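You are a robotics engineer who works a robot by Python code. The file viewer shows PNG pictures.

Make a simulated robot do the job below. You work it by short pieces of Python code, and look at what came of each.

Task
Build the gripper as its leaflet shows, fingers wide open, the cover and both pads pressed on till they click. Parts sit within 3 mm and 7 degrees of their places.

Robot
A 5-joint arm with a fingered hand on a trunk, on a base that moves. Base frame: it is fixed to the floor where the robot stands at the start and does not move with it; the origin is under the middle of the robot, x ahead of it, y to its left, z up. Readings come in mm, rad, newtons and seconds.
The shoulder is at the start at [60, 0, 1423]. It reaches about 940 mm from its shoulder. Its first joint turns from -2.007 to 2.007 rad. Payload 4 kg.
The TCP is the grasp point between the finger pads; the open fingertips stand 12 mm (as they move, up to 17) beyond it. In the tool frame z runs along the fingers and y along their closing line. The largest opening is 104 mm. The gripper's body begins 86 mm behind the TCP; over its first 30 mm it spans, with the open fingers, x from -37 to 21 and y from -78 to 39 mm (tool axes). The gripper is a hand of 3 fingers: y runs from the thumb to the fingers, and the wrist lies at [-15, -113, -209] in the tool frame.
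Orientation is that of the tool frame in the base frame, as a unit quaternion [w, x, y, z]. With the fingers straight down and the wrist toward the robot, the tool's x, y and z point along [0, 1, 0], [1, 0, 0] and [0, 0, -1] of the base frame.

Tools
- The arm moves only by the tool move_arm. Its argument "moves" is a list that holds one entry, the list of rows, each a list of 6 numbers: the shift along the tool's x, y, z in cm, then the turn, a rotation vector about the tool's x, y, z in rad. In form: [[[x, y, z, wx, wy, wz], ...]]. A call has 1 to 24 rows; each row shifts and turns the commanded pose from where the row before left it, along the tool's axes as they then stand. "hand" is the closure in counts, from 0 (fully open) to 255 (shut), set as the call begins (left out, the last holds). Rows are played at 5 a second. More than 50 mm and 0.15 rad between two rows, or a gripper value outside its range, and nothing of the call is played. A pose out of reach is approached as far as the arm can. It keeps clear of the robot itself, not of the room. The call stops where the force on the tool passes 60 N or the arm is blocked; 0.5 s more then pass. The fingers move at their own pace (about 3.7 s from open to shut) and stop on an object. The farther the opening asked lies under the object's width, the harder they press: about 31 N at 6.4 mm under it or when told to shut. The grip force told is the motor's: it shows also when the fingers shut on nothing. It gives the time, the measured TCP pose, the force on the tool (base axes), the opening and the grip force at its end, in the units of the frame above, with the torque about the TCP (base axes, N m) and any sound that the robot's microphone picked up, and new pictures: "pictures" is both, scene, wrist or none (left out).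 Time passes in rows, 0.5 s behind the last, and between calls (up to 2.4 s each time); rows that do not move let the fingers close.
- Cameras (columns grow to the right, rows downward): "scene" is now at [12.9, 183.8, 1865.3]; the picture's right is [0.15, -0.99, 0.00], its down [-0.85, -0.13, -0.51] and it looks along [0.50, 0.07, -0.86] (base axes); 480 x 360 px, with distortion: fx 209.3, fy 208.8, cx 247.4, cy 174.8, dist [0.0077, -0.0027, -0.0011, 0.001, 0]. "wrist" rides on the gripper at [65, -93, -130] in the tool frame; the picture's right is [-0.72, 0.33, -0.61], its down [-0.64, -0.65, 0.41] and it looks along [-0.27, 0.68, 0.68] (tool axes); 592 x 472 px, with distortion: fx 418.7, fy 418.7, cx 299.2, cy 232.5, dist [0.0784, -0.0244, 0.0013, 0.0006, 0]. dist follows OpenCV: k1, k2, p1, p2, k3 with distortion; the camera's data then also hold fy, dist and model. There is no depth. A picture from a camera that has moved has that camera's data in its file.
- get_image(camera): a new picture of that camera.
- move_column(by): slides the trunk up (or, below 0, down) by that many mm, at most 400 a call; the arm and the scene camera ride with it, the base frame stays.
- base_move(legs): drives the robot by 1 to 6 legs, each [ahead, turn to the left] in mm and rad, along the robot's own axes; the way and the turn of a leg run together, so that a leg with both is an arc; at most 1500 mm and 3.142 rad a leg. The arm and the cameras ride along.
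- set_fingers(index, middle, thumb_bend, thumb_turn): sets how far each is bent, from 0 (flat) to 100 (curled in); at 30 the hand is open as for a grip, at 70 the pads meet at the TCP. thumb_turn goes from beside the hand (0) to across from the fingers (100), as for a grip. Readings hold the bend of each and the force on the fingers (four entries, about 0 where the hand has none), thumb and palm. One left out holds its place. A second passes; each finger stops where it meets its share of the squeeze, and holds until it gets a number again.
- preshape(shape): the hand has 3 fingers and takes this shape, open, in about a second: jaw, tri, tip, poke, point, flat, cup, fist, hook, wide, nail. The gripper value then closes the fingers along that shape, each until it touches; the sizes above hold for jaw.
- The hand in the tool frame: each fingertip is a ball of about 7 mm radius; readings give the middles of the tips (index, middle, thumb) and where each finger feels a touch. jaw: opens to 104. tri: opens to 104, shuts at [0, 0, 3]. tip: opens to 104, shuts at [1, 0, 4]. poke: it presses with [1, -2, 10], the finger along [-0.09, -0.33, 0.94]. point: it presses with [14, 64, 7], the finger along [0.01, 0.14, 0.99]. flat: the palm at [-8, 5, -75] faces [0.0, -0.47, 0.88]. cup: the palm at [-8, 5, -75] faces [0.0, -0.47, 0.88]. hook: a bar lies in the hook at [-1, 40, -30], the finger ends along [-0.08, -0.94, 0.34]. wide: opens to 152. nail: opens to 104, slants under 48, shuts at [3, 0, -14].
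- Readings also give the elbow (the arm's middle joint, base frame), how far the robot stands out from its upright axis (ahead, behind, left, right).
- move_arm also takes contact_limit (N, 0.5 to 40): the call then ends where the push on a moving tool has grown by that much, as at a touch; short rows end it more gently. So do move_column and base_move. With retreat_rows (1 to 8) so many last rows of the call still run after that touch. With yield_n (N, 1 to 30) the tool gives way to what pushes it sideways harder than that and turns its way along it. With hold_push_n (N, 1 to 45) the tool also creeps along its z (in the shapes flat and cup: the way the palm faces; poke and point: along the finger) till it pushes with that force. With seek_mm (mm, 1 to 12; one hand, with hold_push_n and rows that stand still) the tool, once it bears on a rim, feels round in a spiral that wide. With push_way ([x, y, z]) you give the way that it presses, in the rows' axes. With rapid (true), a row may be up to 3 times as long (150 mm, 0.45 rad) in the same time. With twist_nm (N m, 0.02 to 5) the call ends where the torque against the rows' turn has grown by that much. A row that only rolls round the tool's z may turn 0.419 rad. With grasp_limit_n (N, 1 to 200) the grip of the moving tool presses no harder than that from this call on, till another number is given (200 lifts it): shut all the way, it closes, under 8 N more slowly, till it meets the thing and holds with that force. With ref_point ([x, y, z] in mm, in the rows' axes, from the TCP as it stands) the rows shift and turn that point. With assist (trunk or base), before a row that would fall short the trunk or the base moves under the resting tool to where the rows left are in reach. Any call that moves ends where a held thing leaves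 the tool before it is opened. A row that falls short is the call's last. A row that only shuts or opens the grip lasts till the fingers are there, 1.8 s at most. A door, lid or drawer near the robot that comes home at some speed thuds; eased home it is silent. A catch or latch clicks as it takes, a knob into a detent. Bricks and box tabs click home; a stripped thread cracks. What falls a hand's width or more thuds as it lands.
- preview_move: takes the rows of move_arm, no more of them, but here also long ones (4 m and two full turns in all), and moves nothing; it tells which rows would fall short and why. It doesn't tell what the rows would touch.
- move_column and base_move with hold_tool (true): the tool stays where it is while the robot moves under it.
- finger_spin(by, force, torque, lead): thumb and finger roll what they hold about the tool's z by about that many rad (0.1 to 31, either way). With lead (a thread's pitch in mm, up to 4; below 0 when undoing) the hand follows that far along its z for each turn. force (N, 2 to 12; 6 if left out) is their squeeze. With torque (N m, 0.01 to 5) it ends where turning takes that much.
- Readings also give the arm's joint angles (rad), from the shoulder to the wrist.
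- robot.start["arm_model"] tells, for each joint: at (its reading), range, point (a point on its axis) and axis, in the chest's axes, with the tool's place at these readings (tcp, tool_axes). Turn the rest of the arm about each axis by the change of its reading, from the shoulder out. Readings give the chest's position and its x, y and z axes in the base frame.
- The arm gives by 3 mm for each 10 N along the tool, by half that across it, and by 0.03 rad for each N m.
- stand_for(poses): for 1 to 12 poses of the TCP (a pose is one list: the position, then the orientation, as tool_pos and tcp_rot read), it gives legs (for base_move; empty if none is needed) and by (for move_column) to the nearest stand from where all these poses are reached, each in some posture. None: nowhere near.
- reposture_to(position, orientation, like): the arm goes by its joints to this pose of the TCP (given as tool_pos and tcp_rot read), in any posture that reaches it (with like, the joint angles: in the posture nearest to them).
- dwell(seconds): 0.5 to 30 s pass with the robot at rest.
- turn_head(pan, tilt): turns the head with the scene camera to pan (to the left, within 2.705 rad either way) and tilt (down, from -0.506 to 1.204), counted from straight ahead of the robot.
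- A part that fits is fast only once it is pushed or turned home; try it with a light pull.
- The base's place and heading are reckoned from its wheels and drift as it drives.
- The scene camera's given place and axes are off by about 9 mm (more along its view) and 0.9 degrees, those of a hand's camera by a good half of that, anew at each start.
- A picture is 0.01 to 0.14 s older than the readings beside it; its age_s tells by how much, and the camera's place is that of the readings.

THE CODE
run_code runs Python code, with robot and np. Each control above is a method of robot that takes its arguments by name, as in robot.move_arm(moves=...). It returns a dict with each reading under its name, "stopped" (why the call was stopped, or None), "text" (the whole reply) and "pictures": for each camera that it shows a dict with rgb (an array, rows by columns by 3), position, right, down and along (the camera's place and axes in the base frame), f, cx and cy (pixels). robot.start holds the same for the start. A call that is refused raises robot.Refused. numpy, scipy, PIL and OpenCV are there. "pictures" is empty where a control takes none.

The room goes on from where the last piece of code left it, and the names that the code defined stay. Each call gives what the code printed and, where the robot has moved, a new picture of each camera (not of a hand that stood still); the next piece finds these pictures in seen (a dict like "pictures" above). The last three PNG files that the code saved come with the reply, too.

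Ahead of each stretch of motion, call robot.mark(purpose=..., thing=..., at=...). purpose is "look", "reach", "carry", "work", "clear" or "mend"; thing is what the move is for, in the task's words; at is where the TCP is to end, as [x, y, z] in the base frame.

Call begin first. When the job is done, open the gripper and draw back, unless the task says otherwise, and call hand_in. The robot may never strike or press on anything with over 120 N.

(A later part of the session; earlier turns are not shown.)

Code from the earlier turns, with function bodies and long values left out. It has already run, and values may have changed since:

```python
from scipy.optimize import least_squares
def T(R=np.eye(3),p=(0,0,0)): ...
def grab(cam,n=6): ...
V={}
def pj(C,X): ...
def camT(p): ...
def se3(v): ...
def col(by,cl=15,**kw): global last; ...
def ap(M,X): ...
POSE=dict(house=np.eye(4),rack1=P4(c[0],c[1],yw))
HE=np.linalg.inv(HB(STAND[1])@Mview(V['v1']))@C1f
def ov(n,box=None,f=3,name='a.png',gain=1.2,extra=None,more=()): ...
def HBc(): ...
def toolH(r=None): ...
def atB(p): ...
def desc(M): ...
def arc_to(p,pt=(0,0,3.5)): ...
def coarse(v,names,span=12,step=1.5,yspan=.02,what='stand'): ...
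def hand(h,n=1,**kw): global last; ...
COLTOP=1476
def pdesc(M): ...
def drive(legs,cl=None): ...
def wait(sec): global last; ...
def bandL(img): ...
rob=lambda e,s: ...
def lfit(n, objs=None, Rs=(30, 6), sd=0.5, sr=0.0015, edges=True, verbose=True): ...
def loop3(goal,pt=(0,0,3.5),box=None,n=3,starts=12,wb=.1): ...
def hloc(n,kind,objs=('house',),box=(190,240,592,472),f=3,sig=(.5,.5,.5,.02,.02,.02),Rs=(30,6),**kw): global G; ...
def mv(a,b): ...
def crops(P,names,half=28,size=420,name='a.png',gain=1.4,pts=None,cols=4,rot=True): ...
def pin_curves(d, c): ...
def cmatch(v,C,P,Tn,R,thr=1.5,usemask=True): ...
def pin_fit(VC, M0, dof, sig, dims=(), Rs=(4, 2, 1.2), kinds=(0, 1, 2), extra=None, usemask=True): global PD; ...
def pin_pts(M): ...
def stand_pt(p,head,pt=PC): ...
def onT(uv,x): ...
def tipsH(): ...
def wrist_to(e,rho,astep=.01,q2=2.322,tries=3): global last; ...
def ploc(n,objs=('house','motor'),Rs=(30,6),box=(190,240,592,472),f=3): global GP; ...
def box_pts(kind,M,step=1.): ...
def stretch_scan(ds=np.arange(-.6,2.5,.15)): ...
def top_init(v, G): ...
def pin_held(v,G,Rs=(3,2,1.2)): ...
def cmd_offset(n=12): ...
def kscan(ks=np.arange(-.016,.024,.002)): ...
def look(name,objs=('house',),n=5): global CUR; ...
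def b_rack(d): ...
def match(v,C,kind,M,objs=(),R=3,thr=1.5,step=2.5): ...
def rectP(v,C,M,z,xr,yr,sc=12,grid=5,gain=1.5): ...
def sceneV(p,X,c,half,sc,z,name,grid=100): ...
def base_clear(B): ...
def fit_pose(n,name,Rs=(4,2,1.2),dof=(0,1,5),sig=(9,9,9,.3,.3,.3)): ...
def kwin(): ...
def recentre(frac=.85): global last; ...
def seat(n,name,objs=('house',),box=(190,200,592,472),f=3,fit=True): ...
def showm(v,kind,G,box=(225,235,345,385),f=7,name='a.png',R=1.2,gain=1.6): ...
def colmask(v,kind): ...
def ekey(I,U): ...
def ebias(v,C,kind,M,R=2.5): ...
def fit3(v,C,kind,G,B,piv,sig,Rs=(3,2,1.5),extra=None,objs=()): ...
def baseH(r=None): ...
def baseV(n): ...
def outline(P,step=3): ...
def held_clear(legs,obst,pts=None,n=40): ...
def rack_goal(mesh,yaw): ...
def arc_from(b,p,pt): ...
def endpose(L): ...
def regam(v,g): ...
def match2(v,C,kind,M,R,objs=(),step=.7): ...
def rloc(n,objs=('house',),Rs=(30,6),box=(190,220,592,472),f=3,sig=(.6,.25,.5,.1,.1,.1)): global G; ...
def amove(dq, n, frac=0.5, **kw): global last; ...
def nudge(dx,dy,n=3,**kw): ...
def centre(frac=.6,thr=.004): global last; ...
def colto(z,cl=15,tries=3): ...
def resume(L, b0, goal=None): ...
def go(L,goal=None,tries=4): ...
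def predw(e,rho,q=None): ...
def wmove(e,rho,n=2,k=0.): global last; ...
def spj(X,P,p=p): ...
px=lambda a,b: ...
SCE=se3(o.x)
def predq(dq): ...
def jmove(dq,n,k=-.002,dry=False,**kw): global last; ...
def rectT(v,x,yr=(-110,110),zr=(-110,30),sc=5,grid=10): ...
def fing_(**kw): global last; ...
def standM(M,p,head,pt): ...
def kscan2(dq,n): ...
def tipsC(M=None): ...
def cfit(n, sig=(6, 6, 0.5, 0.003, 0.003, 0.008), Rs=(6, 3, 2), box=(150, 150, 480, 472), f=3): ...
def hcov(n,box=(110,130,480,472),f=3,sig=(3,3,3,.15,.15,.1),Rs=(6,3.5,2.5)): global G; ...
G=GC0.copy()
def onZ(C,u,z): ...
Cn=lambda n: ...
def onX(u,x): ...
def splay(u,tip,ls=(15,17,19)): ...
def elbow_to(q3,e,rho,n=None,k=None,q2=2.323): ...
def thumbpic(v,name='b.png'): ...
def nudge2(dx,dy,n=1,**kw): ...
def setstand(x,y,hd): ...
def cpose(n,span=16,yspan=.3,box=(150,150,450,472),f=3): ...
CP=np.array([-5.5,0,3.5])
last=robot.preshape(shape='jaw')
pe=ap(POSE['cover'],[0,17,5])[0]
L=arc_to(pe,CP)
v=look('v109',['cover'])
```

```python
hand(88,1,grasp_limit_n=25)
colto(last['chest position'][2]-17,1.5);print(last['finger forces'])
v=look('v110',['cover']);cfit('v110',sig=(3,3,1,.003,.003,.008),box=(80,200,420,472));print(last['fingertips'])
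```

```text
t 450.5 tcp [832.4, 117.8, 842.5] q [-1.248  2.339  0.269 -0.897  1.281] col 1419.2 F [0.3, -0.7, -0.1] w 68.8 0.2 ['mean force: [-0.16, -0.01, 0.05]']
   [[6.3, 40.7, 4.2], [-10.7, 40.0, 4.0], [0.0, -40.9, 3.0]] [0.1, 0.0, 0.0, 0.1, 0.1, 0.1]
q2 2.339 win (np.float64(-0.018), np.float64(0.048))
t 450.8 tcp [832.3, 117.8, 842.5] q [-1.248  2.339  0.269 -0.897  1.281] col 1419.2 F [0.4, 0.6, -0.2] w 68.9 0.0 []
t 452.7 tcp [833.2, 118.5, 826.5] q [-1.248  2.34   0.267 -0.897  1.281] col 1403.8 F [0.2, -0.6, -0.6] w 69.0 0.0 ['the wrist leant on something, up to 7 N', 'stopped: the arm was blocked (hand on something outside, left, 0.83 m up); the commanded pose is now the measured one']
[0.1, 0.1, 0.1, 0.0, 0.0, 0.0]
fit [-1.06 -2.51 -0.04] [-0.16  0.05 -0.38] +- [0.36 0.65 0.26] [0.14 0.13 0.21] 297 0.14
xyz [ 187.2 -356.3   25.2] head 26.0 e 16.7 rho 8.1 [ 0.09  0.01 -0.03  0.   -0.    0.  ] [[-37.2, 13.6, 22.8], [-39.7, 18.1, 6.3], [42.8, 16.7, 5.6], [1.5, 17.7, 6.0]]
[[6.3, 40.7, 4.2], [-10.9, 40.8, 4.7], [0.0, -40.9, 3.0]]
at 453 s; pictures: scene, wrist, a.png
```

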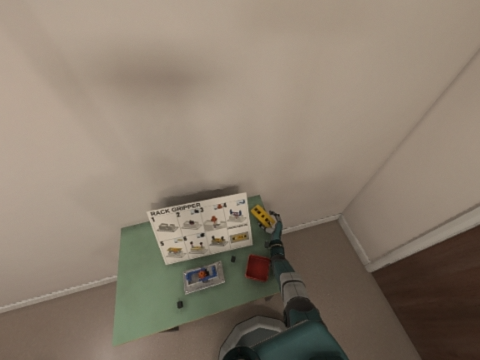

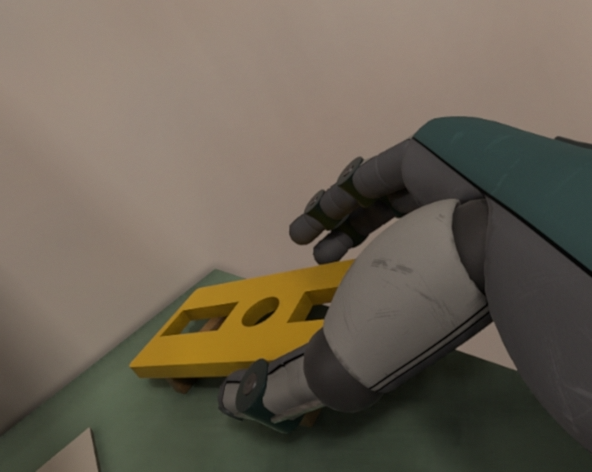

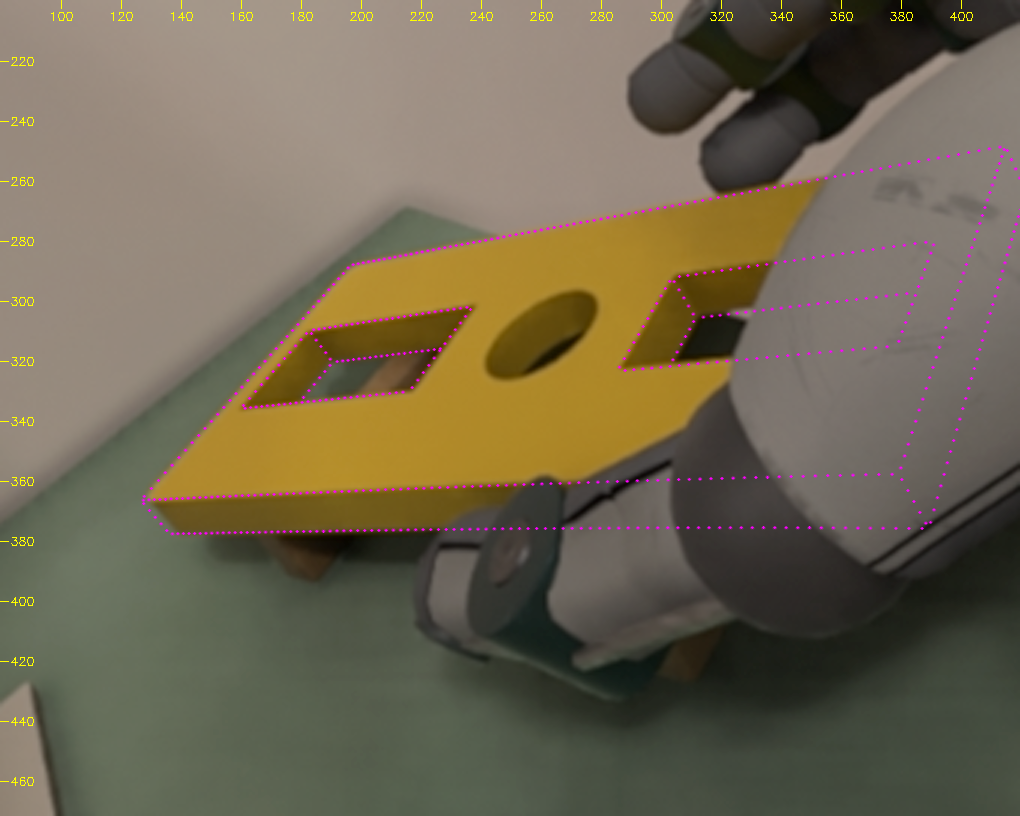

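```python
p=grab('scene',6);X=HBc()@camT(p)@SCE;sceneV(p,X,(0,-300),(260,200),2.2,26.5,'b.png',50)
M,d=predw(17.2,8.1);print(d);jmove([0,0,0,d[0],d[1]],1,k=0.,contact_limit=2);print(last['finger forces'])
v=look('v111',['cover']);cfit('v111',sig=(3,3,1,.003,.003,.008),box=(80,200,420,472));print(last['fingertips'])
```

```text
[ 0.01  -0.007]
t 453.4 tcp [831.9, 119.6, 823.8] q [-1.248  2.32   0.305 -0.904  1.272] col 1402.7 F [0.3, 0.6, 0.4] w 69.0 0.0 ['touch: [-, -, [-6.6, -41.0, -7.1]]']
xyz [ 186.7 -357.6   21.7] head 26.2 e 17.3 rho 8.2
[0.0, 0.0, 0.1, 0.1, 0.4, 0.1]
fit [-0.92  0.87 -0.72] [-0.02  0.08  0.08] +- [0.29 0.62 0.24] [0.13 0.13 0.19] 316 0.14
xyz [ 187.1 -356.4   22.5] head 26.1 e 17.4 rho 8.1 [ 0.69  0.1  -0.22  0.   -0.    0.  ] [[-37.3, 13.7, 19.9], [-39.7, 18.3, 3.5], [44.1, 17.1, 2.8], [1.5, 18.0, 3.2]]
[[6.3, 40.7, 4.2], [-10.9, 40.8, 4.7], [0.1, -42.3, 2.8]]
at 453 s; pictures: scene, wrist, b.png, a.png
```

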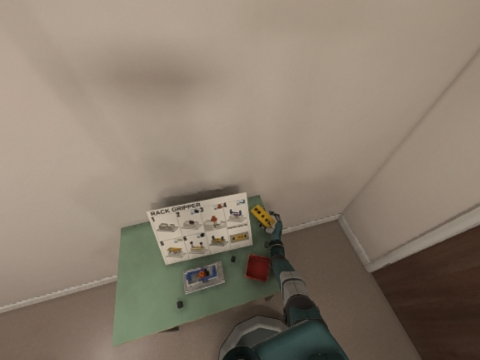

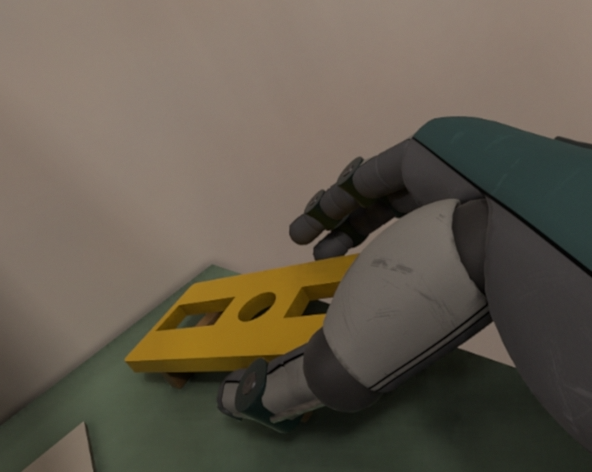

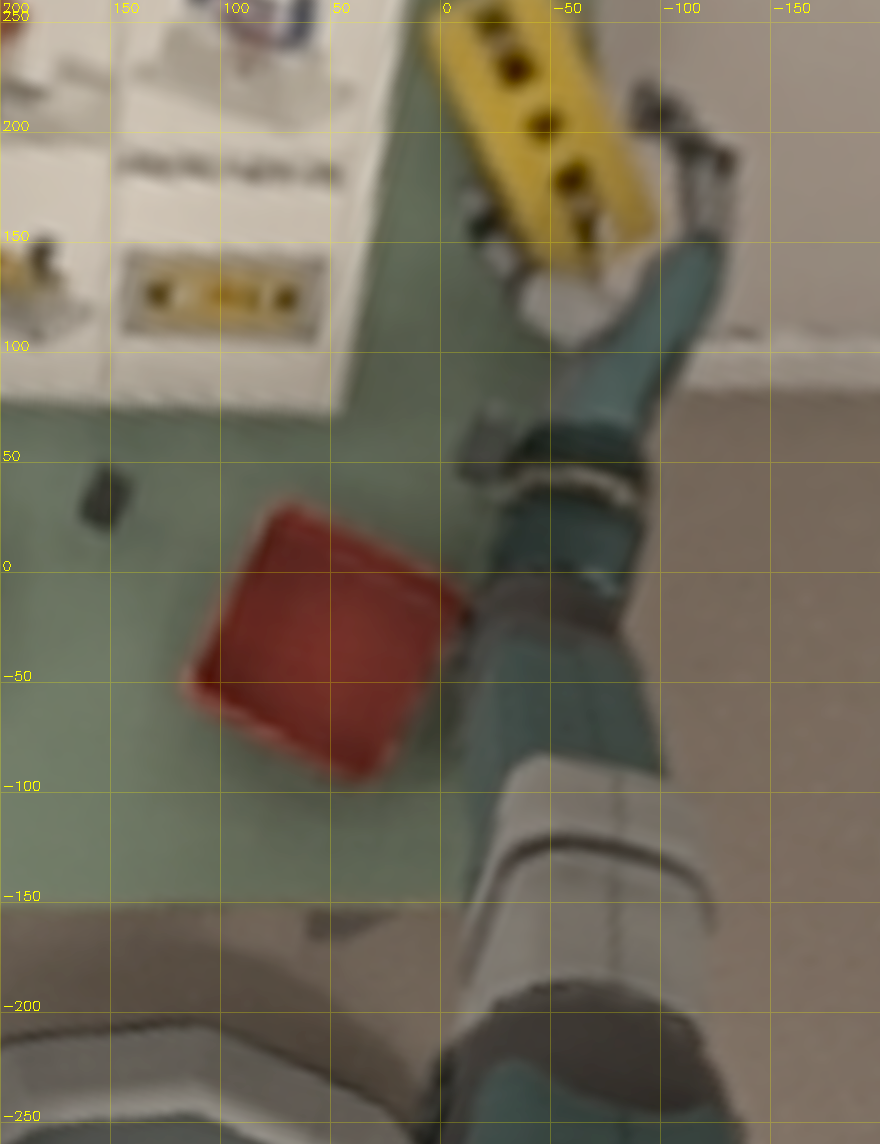

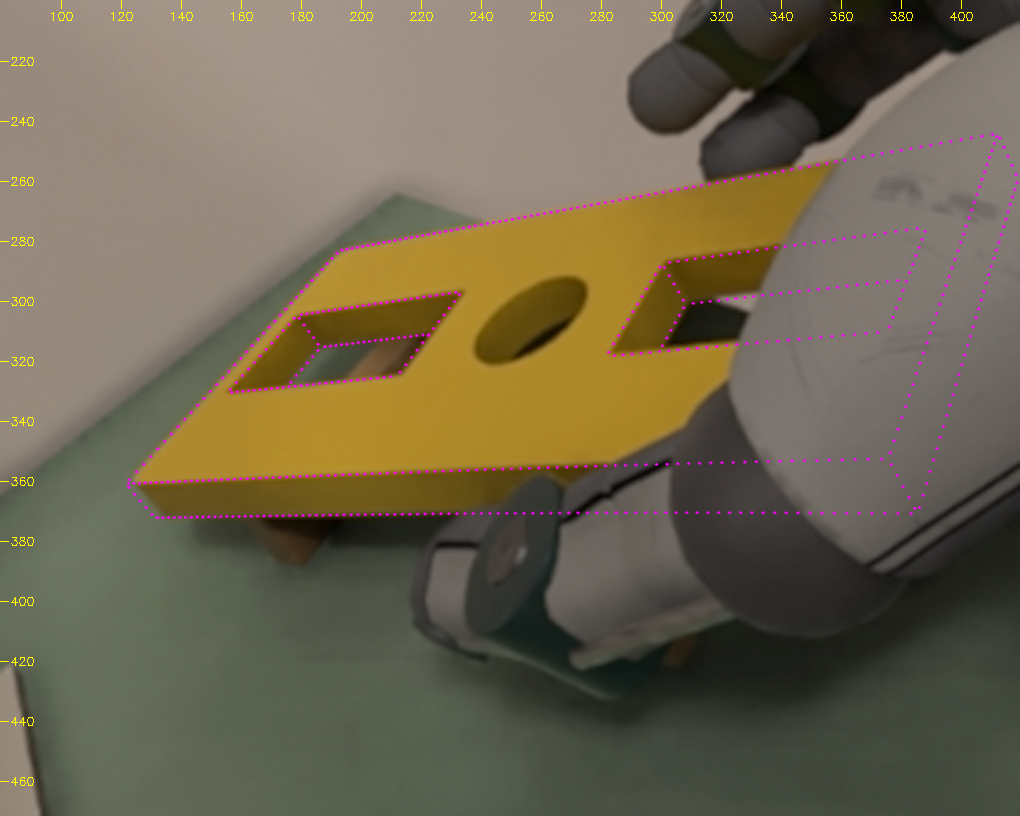

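```python
GC0=np.linalg.inv(toolH()@se3(v['dv']))@POSE['cover'];BC=ebias(v,HE,'cover',GC0)
col(1.4,None);print(tipsC(),last['finger forces'])
hand(136,2,grasp_limit_n=25)
def hcov(n,box=(80,200,420,472),f=3,sig=(2,2,2,.1,.1,.06),Rs=(7,3.5,2.5)):
    global G
    v=V[n];G=fit3(v,HE,'cover',G,BC,(0,18,3.6),sig,Rs=Rs);M=toolH()@se3(v['dv'])@G;print(pdesc(M),'tips',ap(np.linalg.inv(G),np.array(last['fingertips'])).round(1).tolist())
    ov(n,box,f,more=[('cover',M)]);return M
G=GC0.copy();look('v112',[]);M=hcov('v112')
```

```text
t 454.2 tcp [832.3, 118.6, 824.6] q [-1.248  2.321  0.304 -0.906  1.272] col 1404.1 F [-0.6, -0.2, 0.0] w 66.3 0.0 []
[[-36.0, 14.2, 21.0], [-38.5, 18.8, 4.6], [45.7, 18.2, 3.6], [2.7, 18.5, 4.3]] [0.1, 0.1, 0.0, 0.0, 0.0, 0.1]
t 455.7 tcp [832.5, 118.6, 824.9] q [-1.248  2.321  0.304 -0.906  1.272] col 1404.0 F [-0.6, 0.1, 0.1] w 44.0 3.4 ['mean force: [0.05, -0.09, 0.16]', 'touch: [-, [-11.3, 32.3, 5.5], [-1.0, -25.2, 4.0]]']
   [[5.9, 22.5, 3.6], [-11.0, 36.6, 4.8], [0.1, -31.0, 3.2]] [0.0, 5.6, 0.1, 0.1, 5.4, 0.0]
fit [-3.5  -0.53 -2.02] [-0.22 -0.36  1.13] +- [0.45 1.19 0.35] [0.38 0.25 0.5 ] 238 0.12
xyz [ 206.7 -351.6   12. ] tilt(x,y) [-0.2 -0.3] yaw 117.0 tips [[-15.7, 15.2, 19.3], [-32.0, 19.4, 5.0], [36.4, 16.5, 6.0]]
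at 456 s; pictures: scene, wrist, a.png
```

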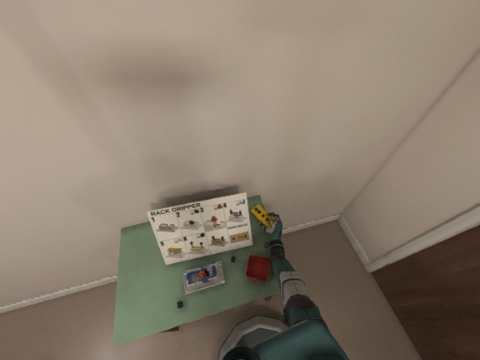

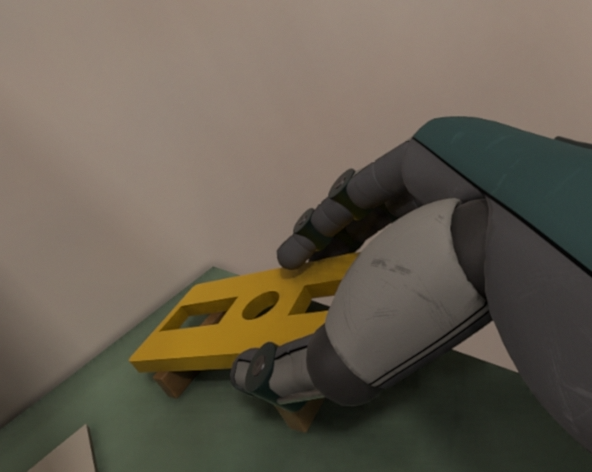

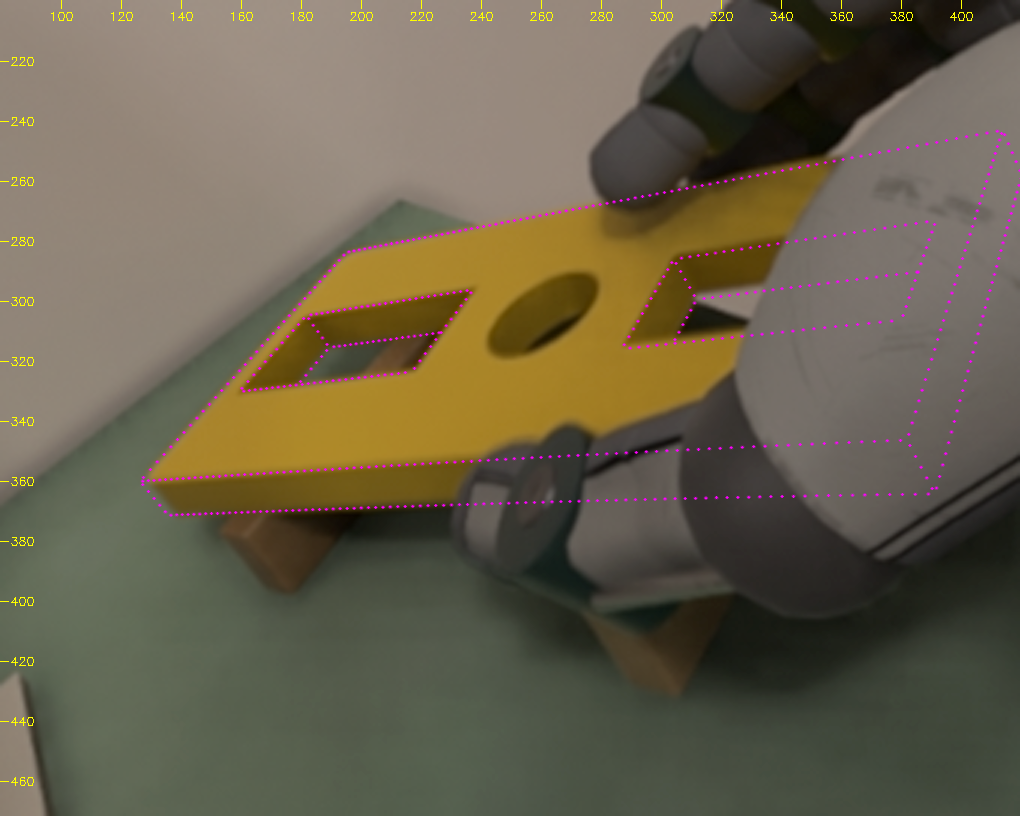

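```python
hand(160,2)
robot.mark(purpose='carry',thing='cover',at=atB([0,-18,63]))
colto(last['chest position'][2]+8,4);print(last['finger forces'],last['fingertips'])
look('v113',[]);M=hcov('v113')
```

```text
t 456.9 tcp [832.4, 118.6, 824.8] q [-1.248  2.321  0.304 -0.906  1.272] col 1404.0 F [-0.5, -0.1, 0.2] w 40.7 13.5 ['mean force: [-0.26, -0.1, 0.4]', 'touch: [-, [-11.1, 35.9, 4.7], [0.5, -21.6, 3.1]]']
   [[5.0, 11.0, 1.1], [-11.8, 40.1, 4.5], [0.8, -26.1, 3.0]] [0.0, 13.1, 0.0, 0.0, 12.9, 0.0]
q2 2.321 win (np.float64(0.002), np.float64(0.048))
t 457.6 tcp [832.5, 118.7, 824.9] q [-1.248  2.32   0.304 -0.906  1.272] col 1404.0 F [-0.4, -0.3, -1.0] w 42.4 17.4 ['touch: [-, [-9.9, 32.2, 4.5], [-1.2, -24.4, 3.4]]']
t 458.9 tcp [832.8, 118.4, 832.6] q [-1.248  2.334  0.279 -0.894  1.272] col 1412.4 F [-0.7, -0.1, -0.3] w 41.5 13.5 ['touch: [-, [-11.0, 32.8, 4.7], [-1.4, -23.6, 3.7]]']
[0.0, 12.2, 0.1, 0.0, 12.4, 0.0] [[4.3, 14.9, 2.2], [-11.2, 36.9, 5.6], [0.4, -29.1, 3.1]]
fit [-0.64 -0.38  1.33] [ 6.36 -2.19  1.11] +- [1.27 1.56 0.89] [0.57 0.32 0.91] 154 0.14
xyz [ 207.  -352.4   19.3] tilt(x,y) [6.4 0.7] yaw 118.0 tips [[-7.2, 18.8, 16.0], [-31.7, 19.7, 4.4], [35.2, 16.4, 4.1]]
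at 459 s; pictures: scene, wrist, a.png
```

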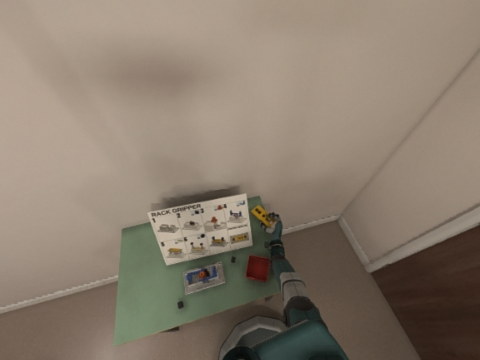

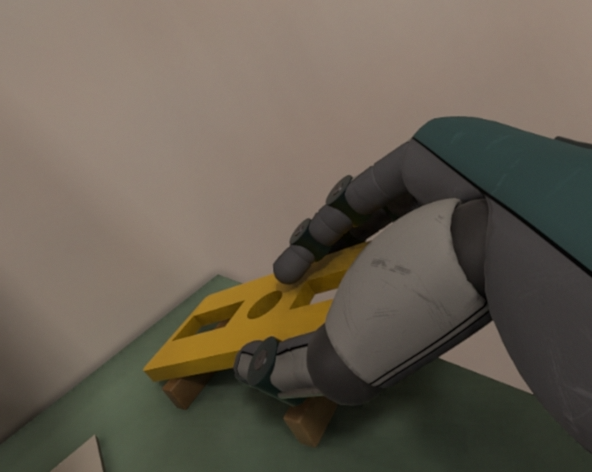

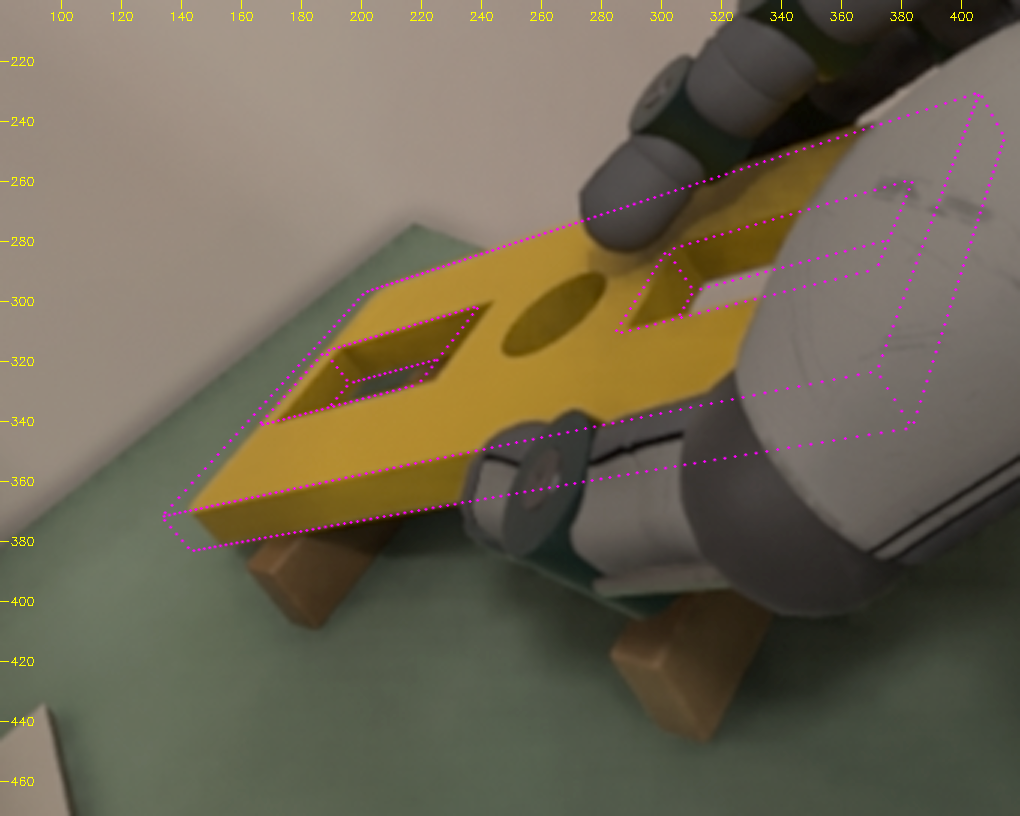

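```python
def pnp(pairs,G0,sig=(3,3,3,.2,.2,.1)):
    P=np.array([a for a,b in pairs],float);U=np.array([b for a,b in pairs],float);piv=np.array([0,18,3.6]);Mx=lambda x:G0@T(p=piv)@se3(x)@T(p=-piv)
    o=least_squares(lambda x:np.r_[(pj(HE,ap(Mx(x),P))-U).ravel(),x/np.array(sig)],np.zeros(6),x_scale='jac');print(o.fun[:-6].round(1));return Mx(o.x)
G=pnp([((29,-67.6,7.5),(141,369)),((-29,-67.6,7.5),(207,295)),((9.65,-62.1,7.5),(171,340.5)),((-9.65,-62.1,7.5),(192,315.5)),((-9.65,-20.4,7.5),(244,299.5)),((9.65,-20.4,7.5),(224,326)),((9.65,20.4,7.5),(288,309)),((-9.65,20.4,7.5),(303,282))],G)
M=hcov('v113',Rs=(3,2.5,2));print(ap(M,[[0,-40,-.35],[29,-47,-.35],[-29,-38,-.35],[0,18,-.35]]))
```

```text
[-0.4  0.6 -0.9  0.4  0.6 -0.8  1.1 -0.4 -0.6  0.3 -0.5  0.  -0.8  0.4  1.4 -0.6]
fit [ 1.64 -0.47  0.72] [ 0.69  0.47 -1.07] +- [0.65 1.34 0.38] [0.36 0.2  0.57] 237 0.13
xyz [ 208.6 -353.5   18.3] tilt(x,y) [7.1 2.2] yaw 116.5 tips [[-6.4, 20.0, 16.3], [-30.6, 19.9, 4.2], [36.4, 18.5, 5.3]]
[[ 244.019 -335.748   12.826]
 [ 237.31  -306.681   12.524]
 [ 255.161 -362.594   12.488]
 [ 192.587 -361.508   20.253]]
at 459 s; pictures: a.png
```

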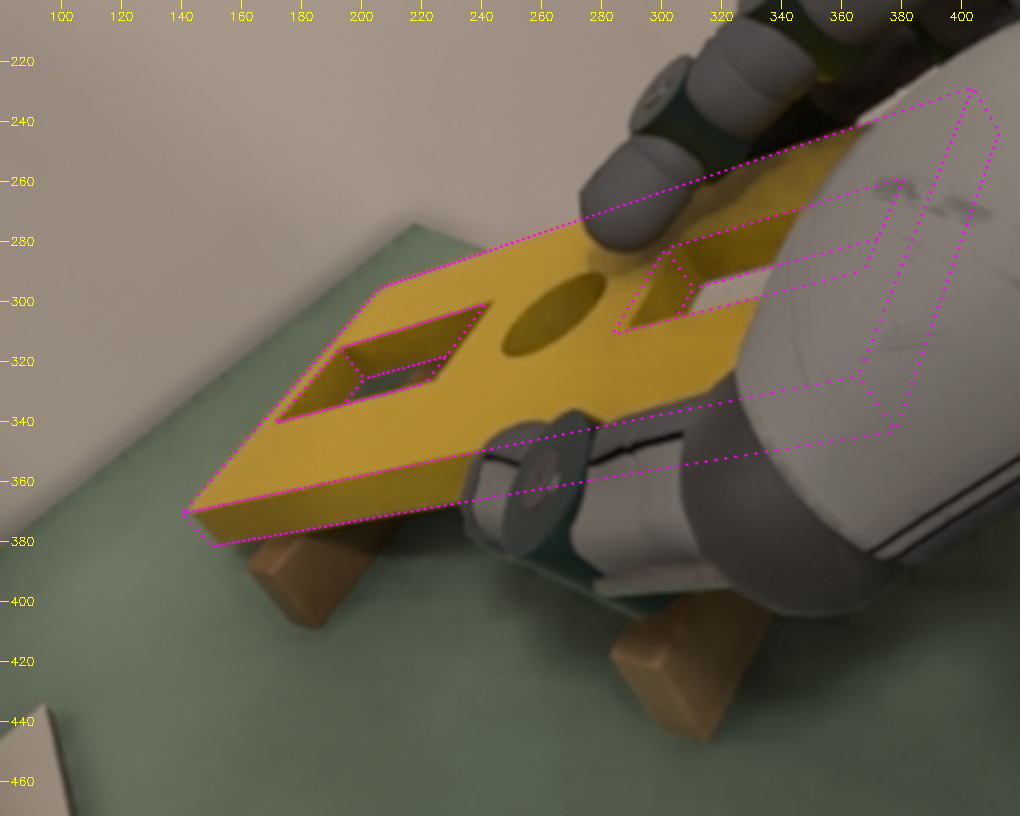

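```python
hand(185,3,grasp_limit_n=200)
col(3,4);print(last['finger forces'],last['fingertips'])
look('v114',[]);M=hcov('v114',Rs=(9,6,3,2.5));print(ap(M,[[0,-40,-.35],[29,-47,-.35],[-29,-38,-.35],[0,18,-.35]]))
```

```text
t 459.8 tcp [832.7, 118.3, 832.5] q [-1.248  2.334  0.279 -0.894  1.272] col 1412.3 F [1.2, -0.3, 0.0] w 36.9 31.3 ['mean force: [0.22, -0.09, -0.76]', 'touch: [-, [-11.1, 37.3, 5.1], [0.0, -19.8, 3.2]]']
   [[5.0, 2.1, -3.7], [-12.3, 40.8, 5.3], [0.7, -24.7, 3.4]] [0.1, 24.1, 0.1, 0.1, 24.2, 0.1]
t 460.7 tcp [832.7, 118.5, 836.0] q [-1.248  2.332  0.281 -0.894  1.272] col 1416.3 F [-0.4, 0.2, -1.2] w 36.8 30.5 ['touch: [-, [-11.0, 37.7, 5.5], [-0.1, -19.3, 3.2]]']
[0.0, 24.1, 0.0, 0.0, 24.0, 0.1] [[5.0, 2.1, -3.7], [-12.3, 40.8, 5.3], [0.7, -24.7, 3.4]]
fit [-4.17  0.53  0.82] [-0.42 -1.93  0.13] +- [0.66 1.21 0.39] [0.34 0.18 0.57] 273 0.21
xyz [ 211.  -356.9   23.6] tilt(x,y) [7.6 0.3] yaw 116.3 tips [[11.3, 24.7, 14.8], [-30.5, 20.1, 4.1], [36.3, 17.7, 4.2]]
[[ 246.45  -339.078   18.397]
 [ 239.806 -310.004   19.125]
 [ 257.528 -365.92    17.067]
 [ 195.024 -364.97    25.391]]
at 461 s; pictures: scene, wrist, a.png
```

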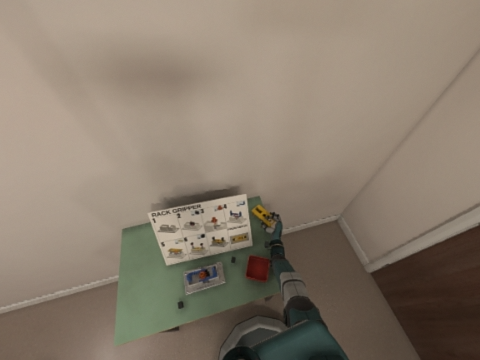

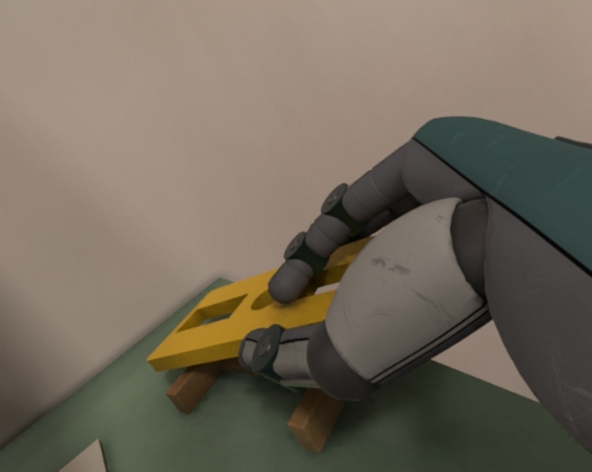

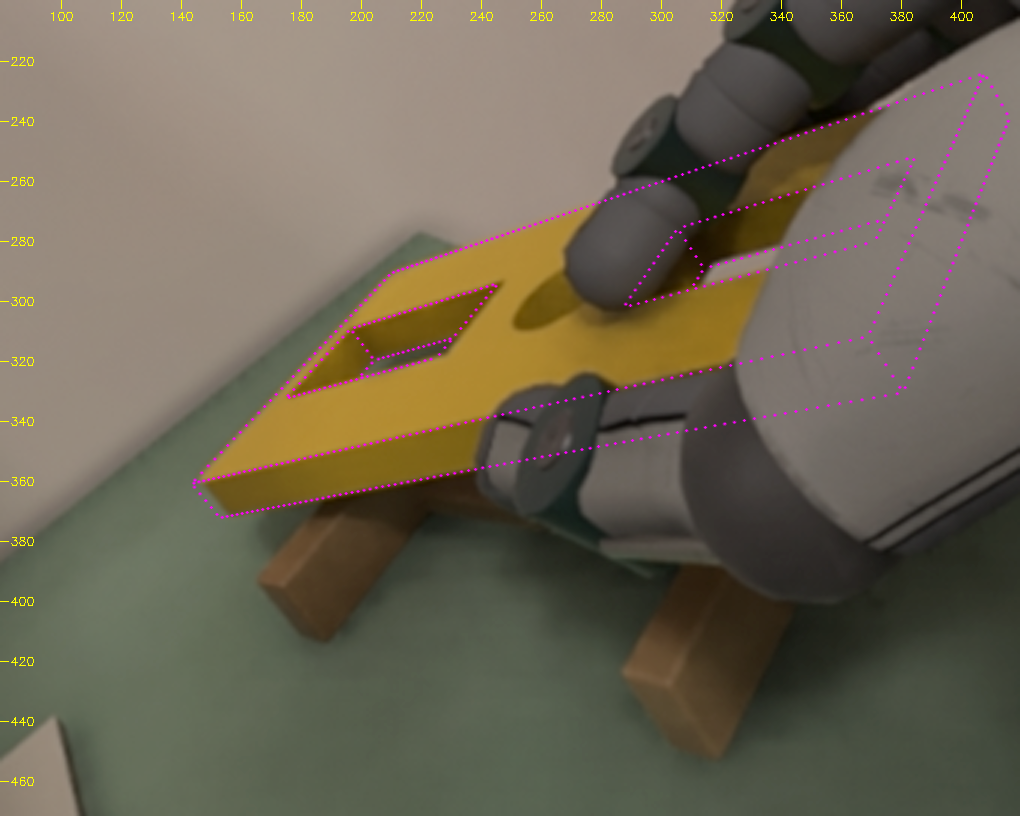

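```python
def level_d(G):
    o=least_squares(lambda x:(predq([0,0,0,*x])@G)[:2,2],[0,0.]);dq=np.r_[0,0,0,o.x];M=predq(dq);print('level',dq[3:].round(3),desc(M),'part z at top %.1f'%((M@G)[2,3]+COLTOP-last['chest position'][2]));return dq
dq=level_d(G);k=kscan2(dq,3)
jmove(dq,3,k=float(np.clip(k,-.003,.003)));print(last['finger forces'],last['fingertips'])
look('v115',[]);M=hcov('v115',Rs=(9,6,3,2.5))
```

```text
level [-0.128  0.036] xyz [ 189.4 -356.4   67. ] head 24.7 e 10.2 rho 11.2 part z at top 117.8
3 ...oooooooooOooo.........
t 461.4 tcp [832.7, 118.6, 836.0] q [-1.248  2.334  0.279 -0.89   1.272] col 1416.3 F [0.7, -0.4, -0.3] w 36.9 30.7 ['touch: [-, [-10.9, 38.5, 4.7], [0.0, -18.6, 3.0]]', "stopped in row 2: the arm was blocked (arm near the robot's body); the commanded pose is now the measured one"]
xyz [ 186.8 -355.6   34.4] head 26.1 e 17.4 rho 8.1
[0.1, 24.2, 0.1, 0.1, 24.2, 0.1] [[5.0, 2.1, -3.7], [-12.3, 40.8, 5.3], [0.7, -24.7, 3.4]]
fit [ 0.11  0.15 -0.12] [1.1  0.32 0.06] +- [0.65 1.24 0.36] [0.32 0.18 0.55] 248 0.23
xyz [ 210.  -356.8   21.8] tilt(x,y) [8.6 1. ] yaw 116.4 tips [[11.1, 24.7, 14.8], [-30.6, 19.9, 4.0], [36.2, 17.5, 4.5]]
at 461 s; pictures: scene, wrist, a.png
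```

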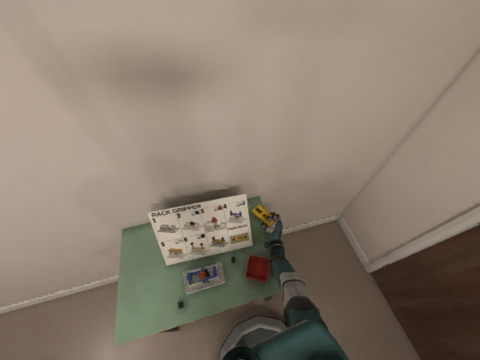

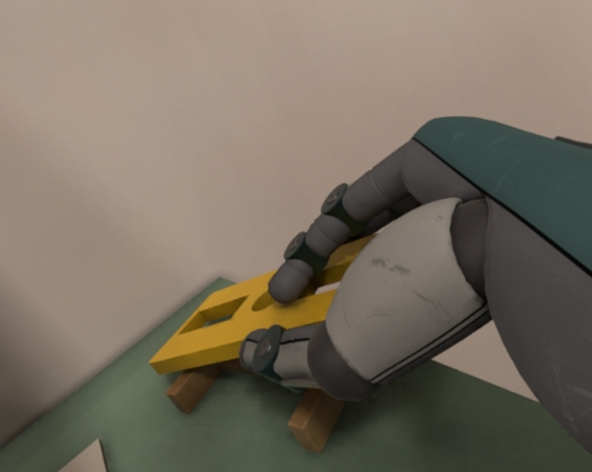

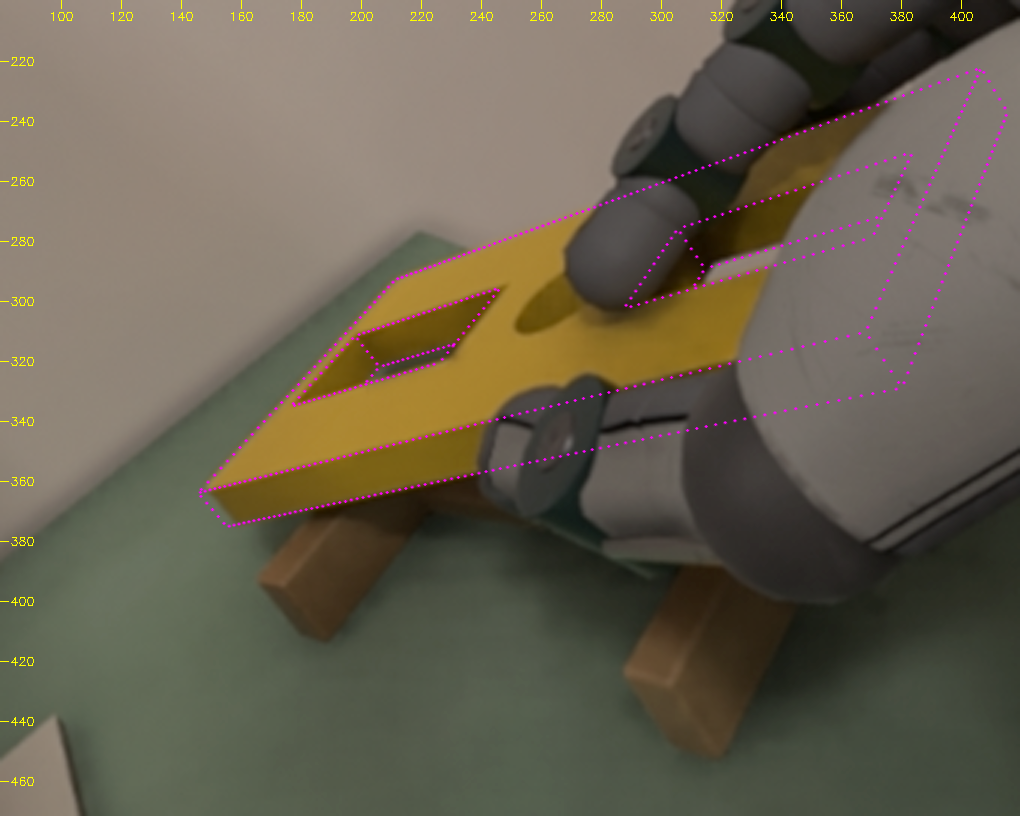

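```python
hand(255,2);print(last.get('touch'))
look('v116',[]);M=hcov('v116',Rs=(9,6,3,2.5));print(ap(M,[[29,-47,-.35],[-29,-38,-.35]]))
```

```text
t 461.9 tcp [832.9, 118.6, 835.8] q [-1.248  2.334  0.279 -0.89   1.272] col 1416.2 F [-0.1, 0.2, 0.8] w 36.9 30.8 ['mean force: [0.35, 0.06, -0.68]', 'touch: [-, [-10.9, 38.6, 5.0], [-1.8, -19.6, 2.9]]']
   [[5.0, 2.1, -3.7], [-12.3, 40.8, 5.3], [-0.5, -24.0, 2.8]] [0.0, 25.2, 0.0, 0.1, 25.2, 0.0]
[None, [-10.9, 38.6, 5.0], [-1.8, -19.6, 2.9]]
fit [-0.82  0.68 -0.94] [-0.41  1.09  0.76] +- [0.67 1.36 0.37] [0.36 0.2  0.59] 263 0.14
xyz [ 209.6 -357.7   20.8] tilt(x,y) [7.8 1.8] yaw 117.3 tips [[11.8, 23.8, 16.0], [-29.8, 19.7, 4.3], [36.1, 17.2, 5.2]]
[[ 237.537 -310.341   15.144]
 [ 256.261 -365.963   14.365]]
at 462 s; pictures: scene, wrist, a.png
```

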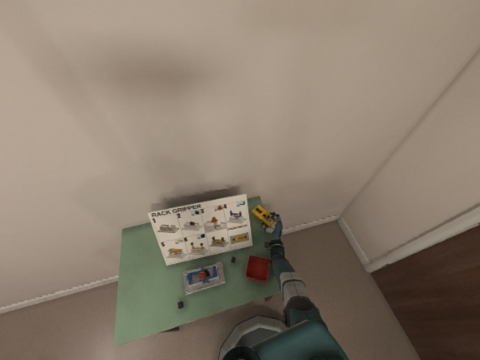

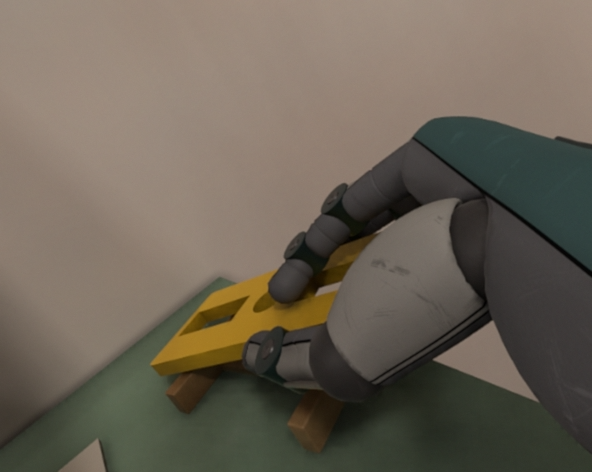

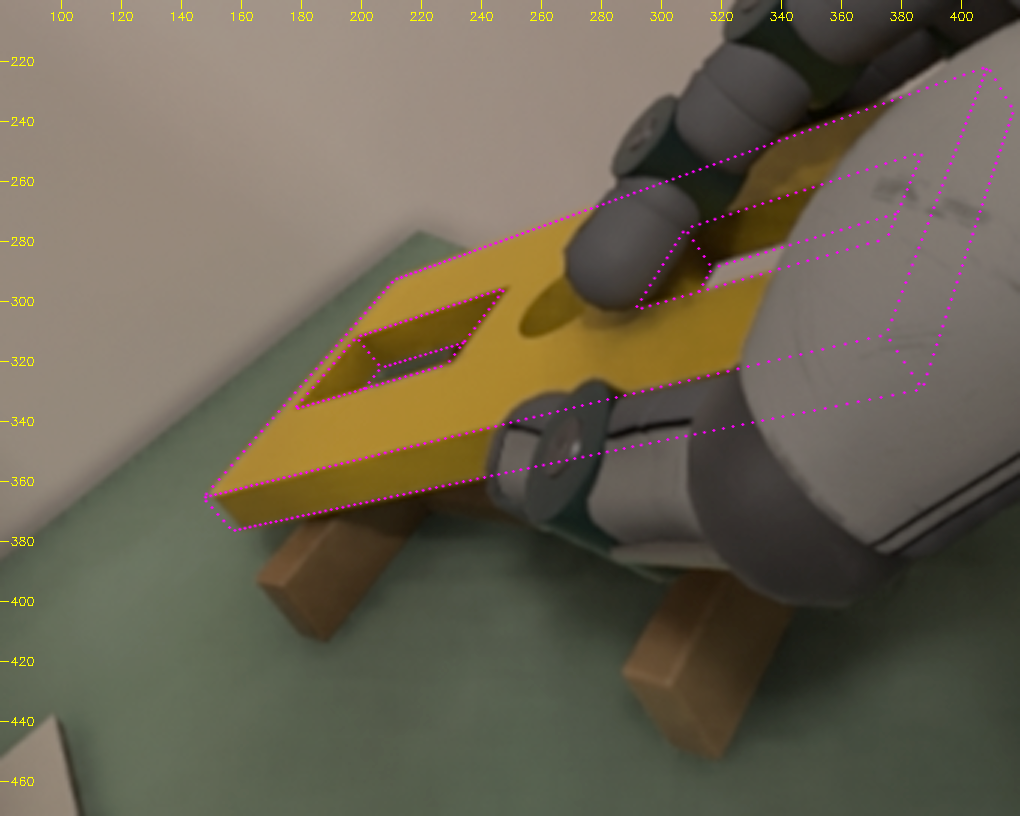

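```python
wait(3);print(last.get('touch'))
look('v117',[]);M=hcov('v117',Rs=(9,6,3,2.5));print(ap(M,[[29,-47,-.35],[-29,-38,-.35]]))
```

```text
t 464.9 tcp [832.8, 118.6, 835.8] q [-1.248  2.334  0.279 -0.89   1.272] col 1416.2 F [-0.2, 0.4, 0.4] w 35.6 31.8 ['mean force: [-0.05, -0.09, -0.41]', 'touch: [-, [-10.3, 38.0, 4.7], [-2.9, -19.2, 3.2]]']
   [73.0, 44.0, 58.0, 100.0] [[5.2, 1.7, -2.8], [-11.0, 40.8, 5.6], [-2.1, -25.4, 3.0]] [0.1, 24.0, 0.0, 0.0, 24.0, 0.0]
[None, [-10.3, 38.0, 4.7], [-2.9, -19.2, 3.2]]
fit [ 0.1   0.27 -0.38] [0.61 2.21 0.38] +- [0.66 0.82 0.37] [0.21 0.15 0.35] 266 0.15
xyz [ 209.3 -357.8   20.4] tilt(x,y) [7.3 4.1] yaw 118.0 tips [[11.6, 22.6, 16.8], [-29.7, 19.1, 4.8], [37.1, 16.7, 5.2]]
[[ 236.656 -310.356   13.091]
 [ 256.055 -365.732   14.569]]
at 465 s; pictures: scene, wrist, a.png
```

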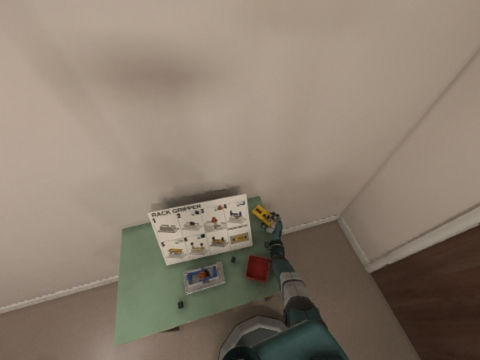

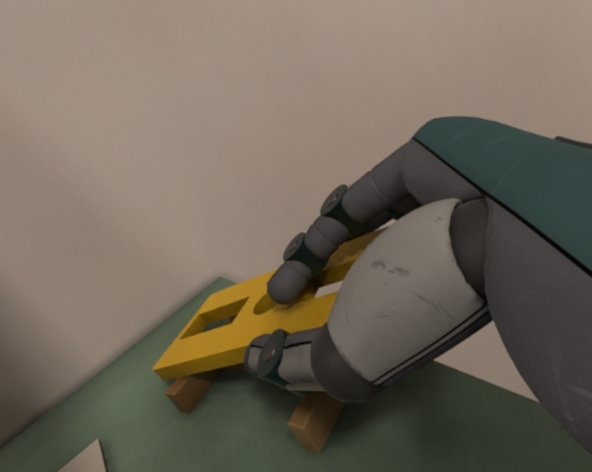

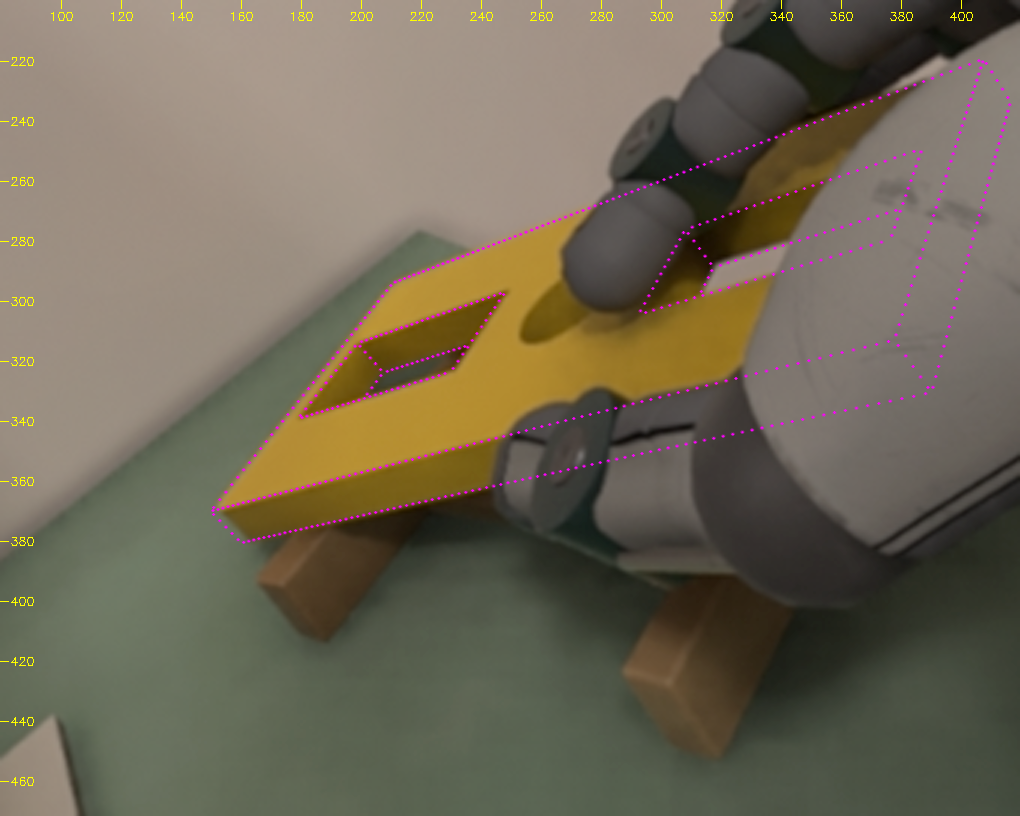

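```python
dq=level_d(G);k=kscan2(dq,2)
jmove(dq,2,k=float(np.clip(k,-.004,.003)));print(last['finger forces'],last['fingertips'])
look('v118',[]);M=hcov('v118',Rs=(9,6,3,2.5))
```

```text
level [-0.108  0.099] xyz [ 188.9 -356.7   63.3] head 24.4 e 9.0 rho 7.6 part z at top 112.1
2 ..ooooooooooOoooooooo....
t 465.8 tcp [836.4, 118.1, 863.8] q [-1.248  2.321  0.3   -1.007  1.37 ] col 1416.2 F [-0.2, -0.6, -0.8] w 36.4 31.1 ['touch: [-, [-9.9, 36.6, 5.3], [-2.4, -19.5, 3.7]]']
xyz [ 190.  -357.    64.6] head 24.4 e 9.0 rho 7.6
[0.1, 23.4, 0.0, 0.0, 23.6, 0.1] [[4.7, 2.3, -2.6], [-11.0, 40.8, 5.6], [-2.1, -25.4, 3.0]]
fit [-0.58 -3.01 -0.07] [ 0.28 -0.14 -0.97] +- [0.51 1.22 0.33] [0.31 0.19 0.49] 367 0.13
xyz [ 217.1 -357.9   53.4] tilt(x,y) [0.3 0.1] yaw 116.5 tips [[11.4, 25.8, 16.4], [-29.2, 21.6, 4.9], [37.6, 20.3, 5.1]]
at 466 s; pictures: scene, wrist, a.png
```

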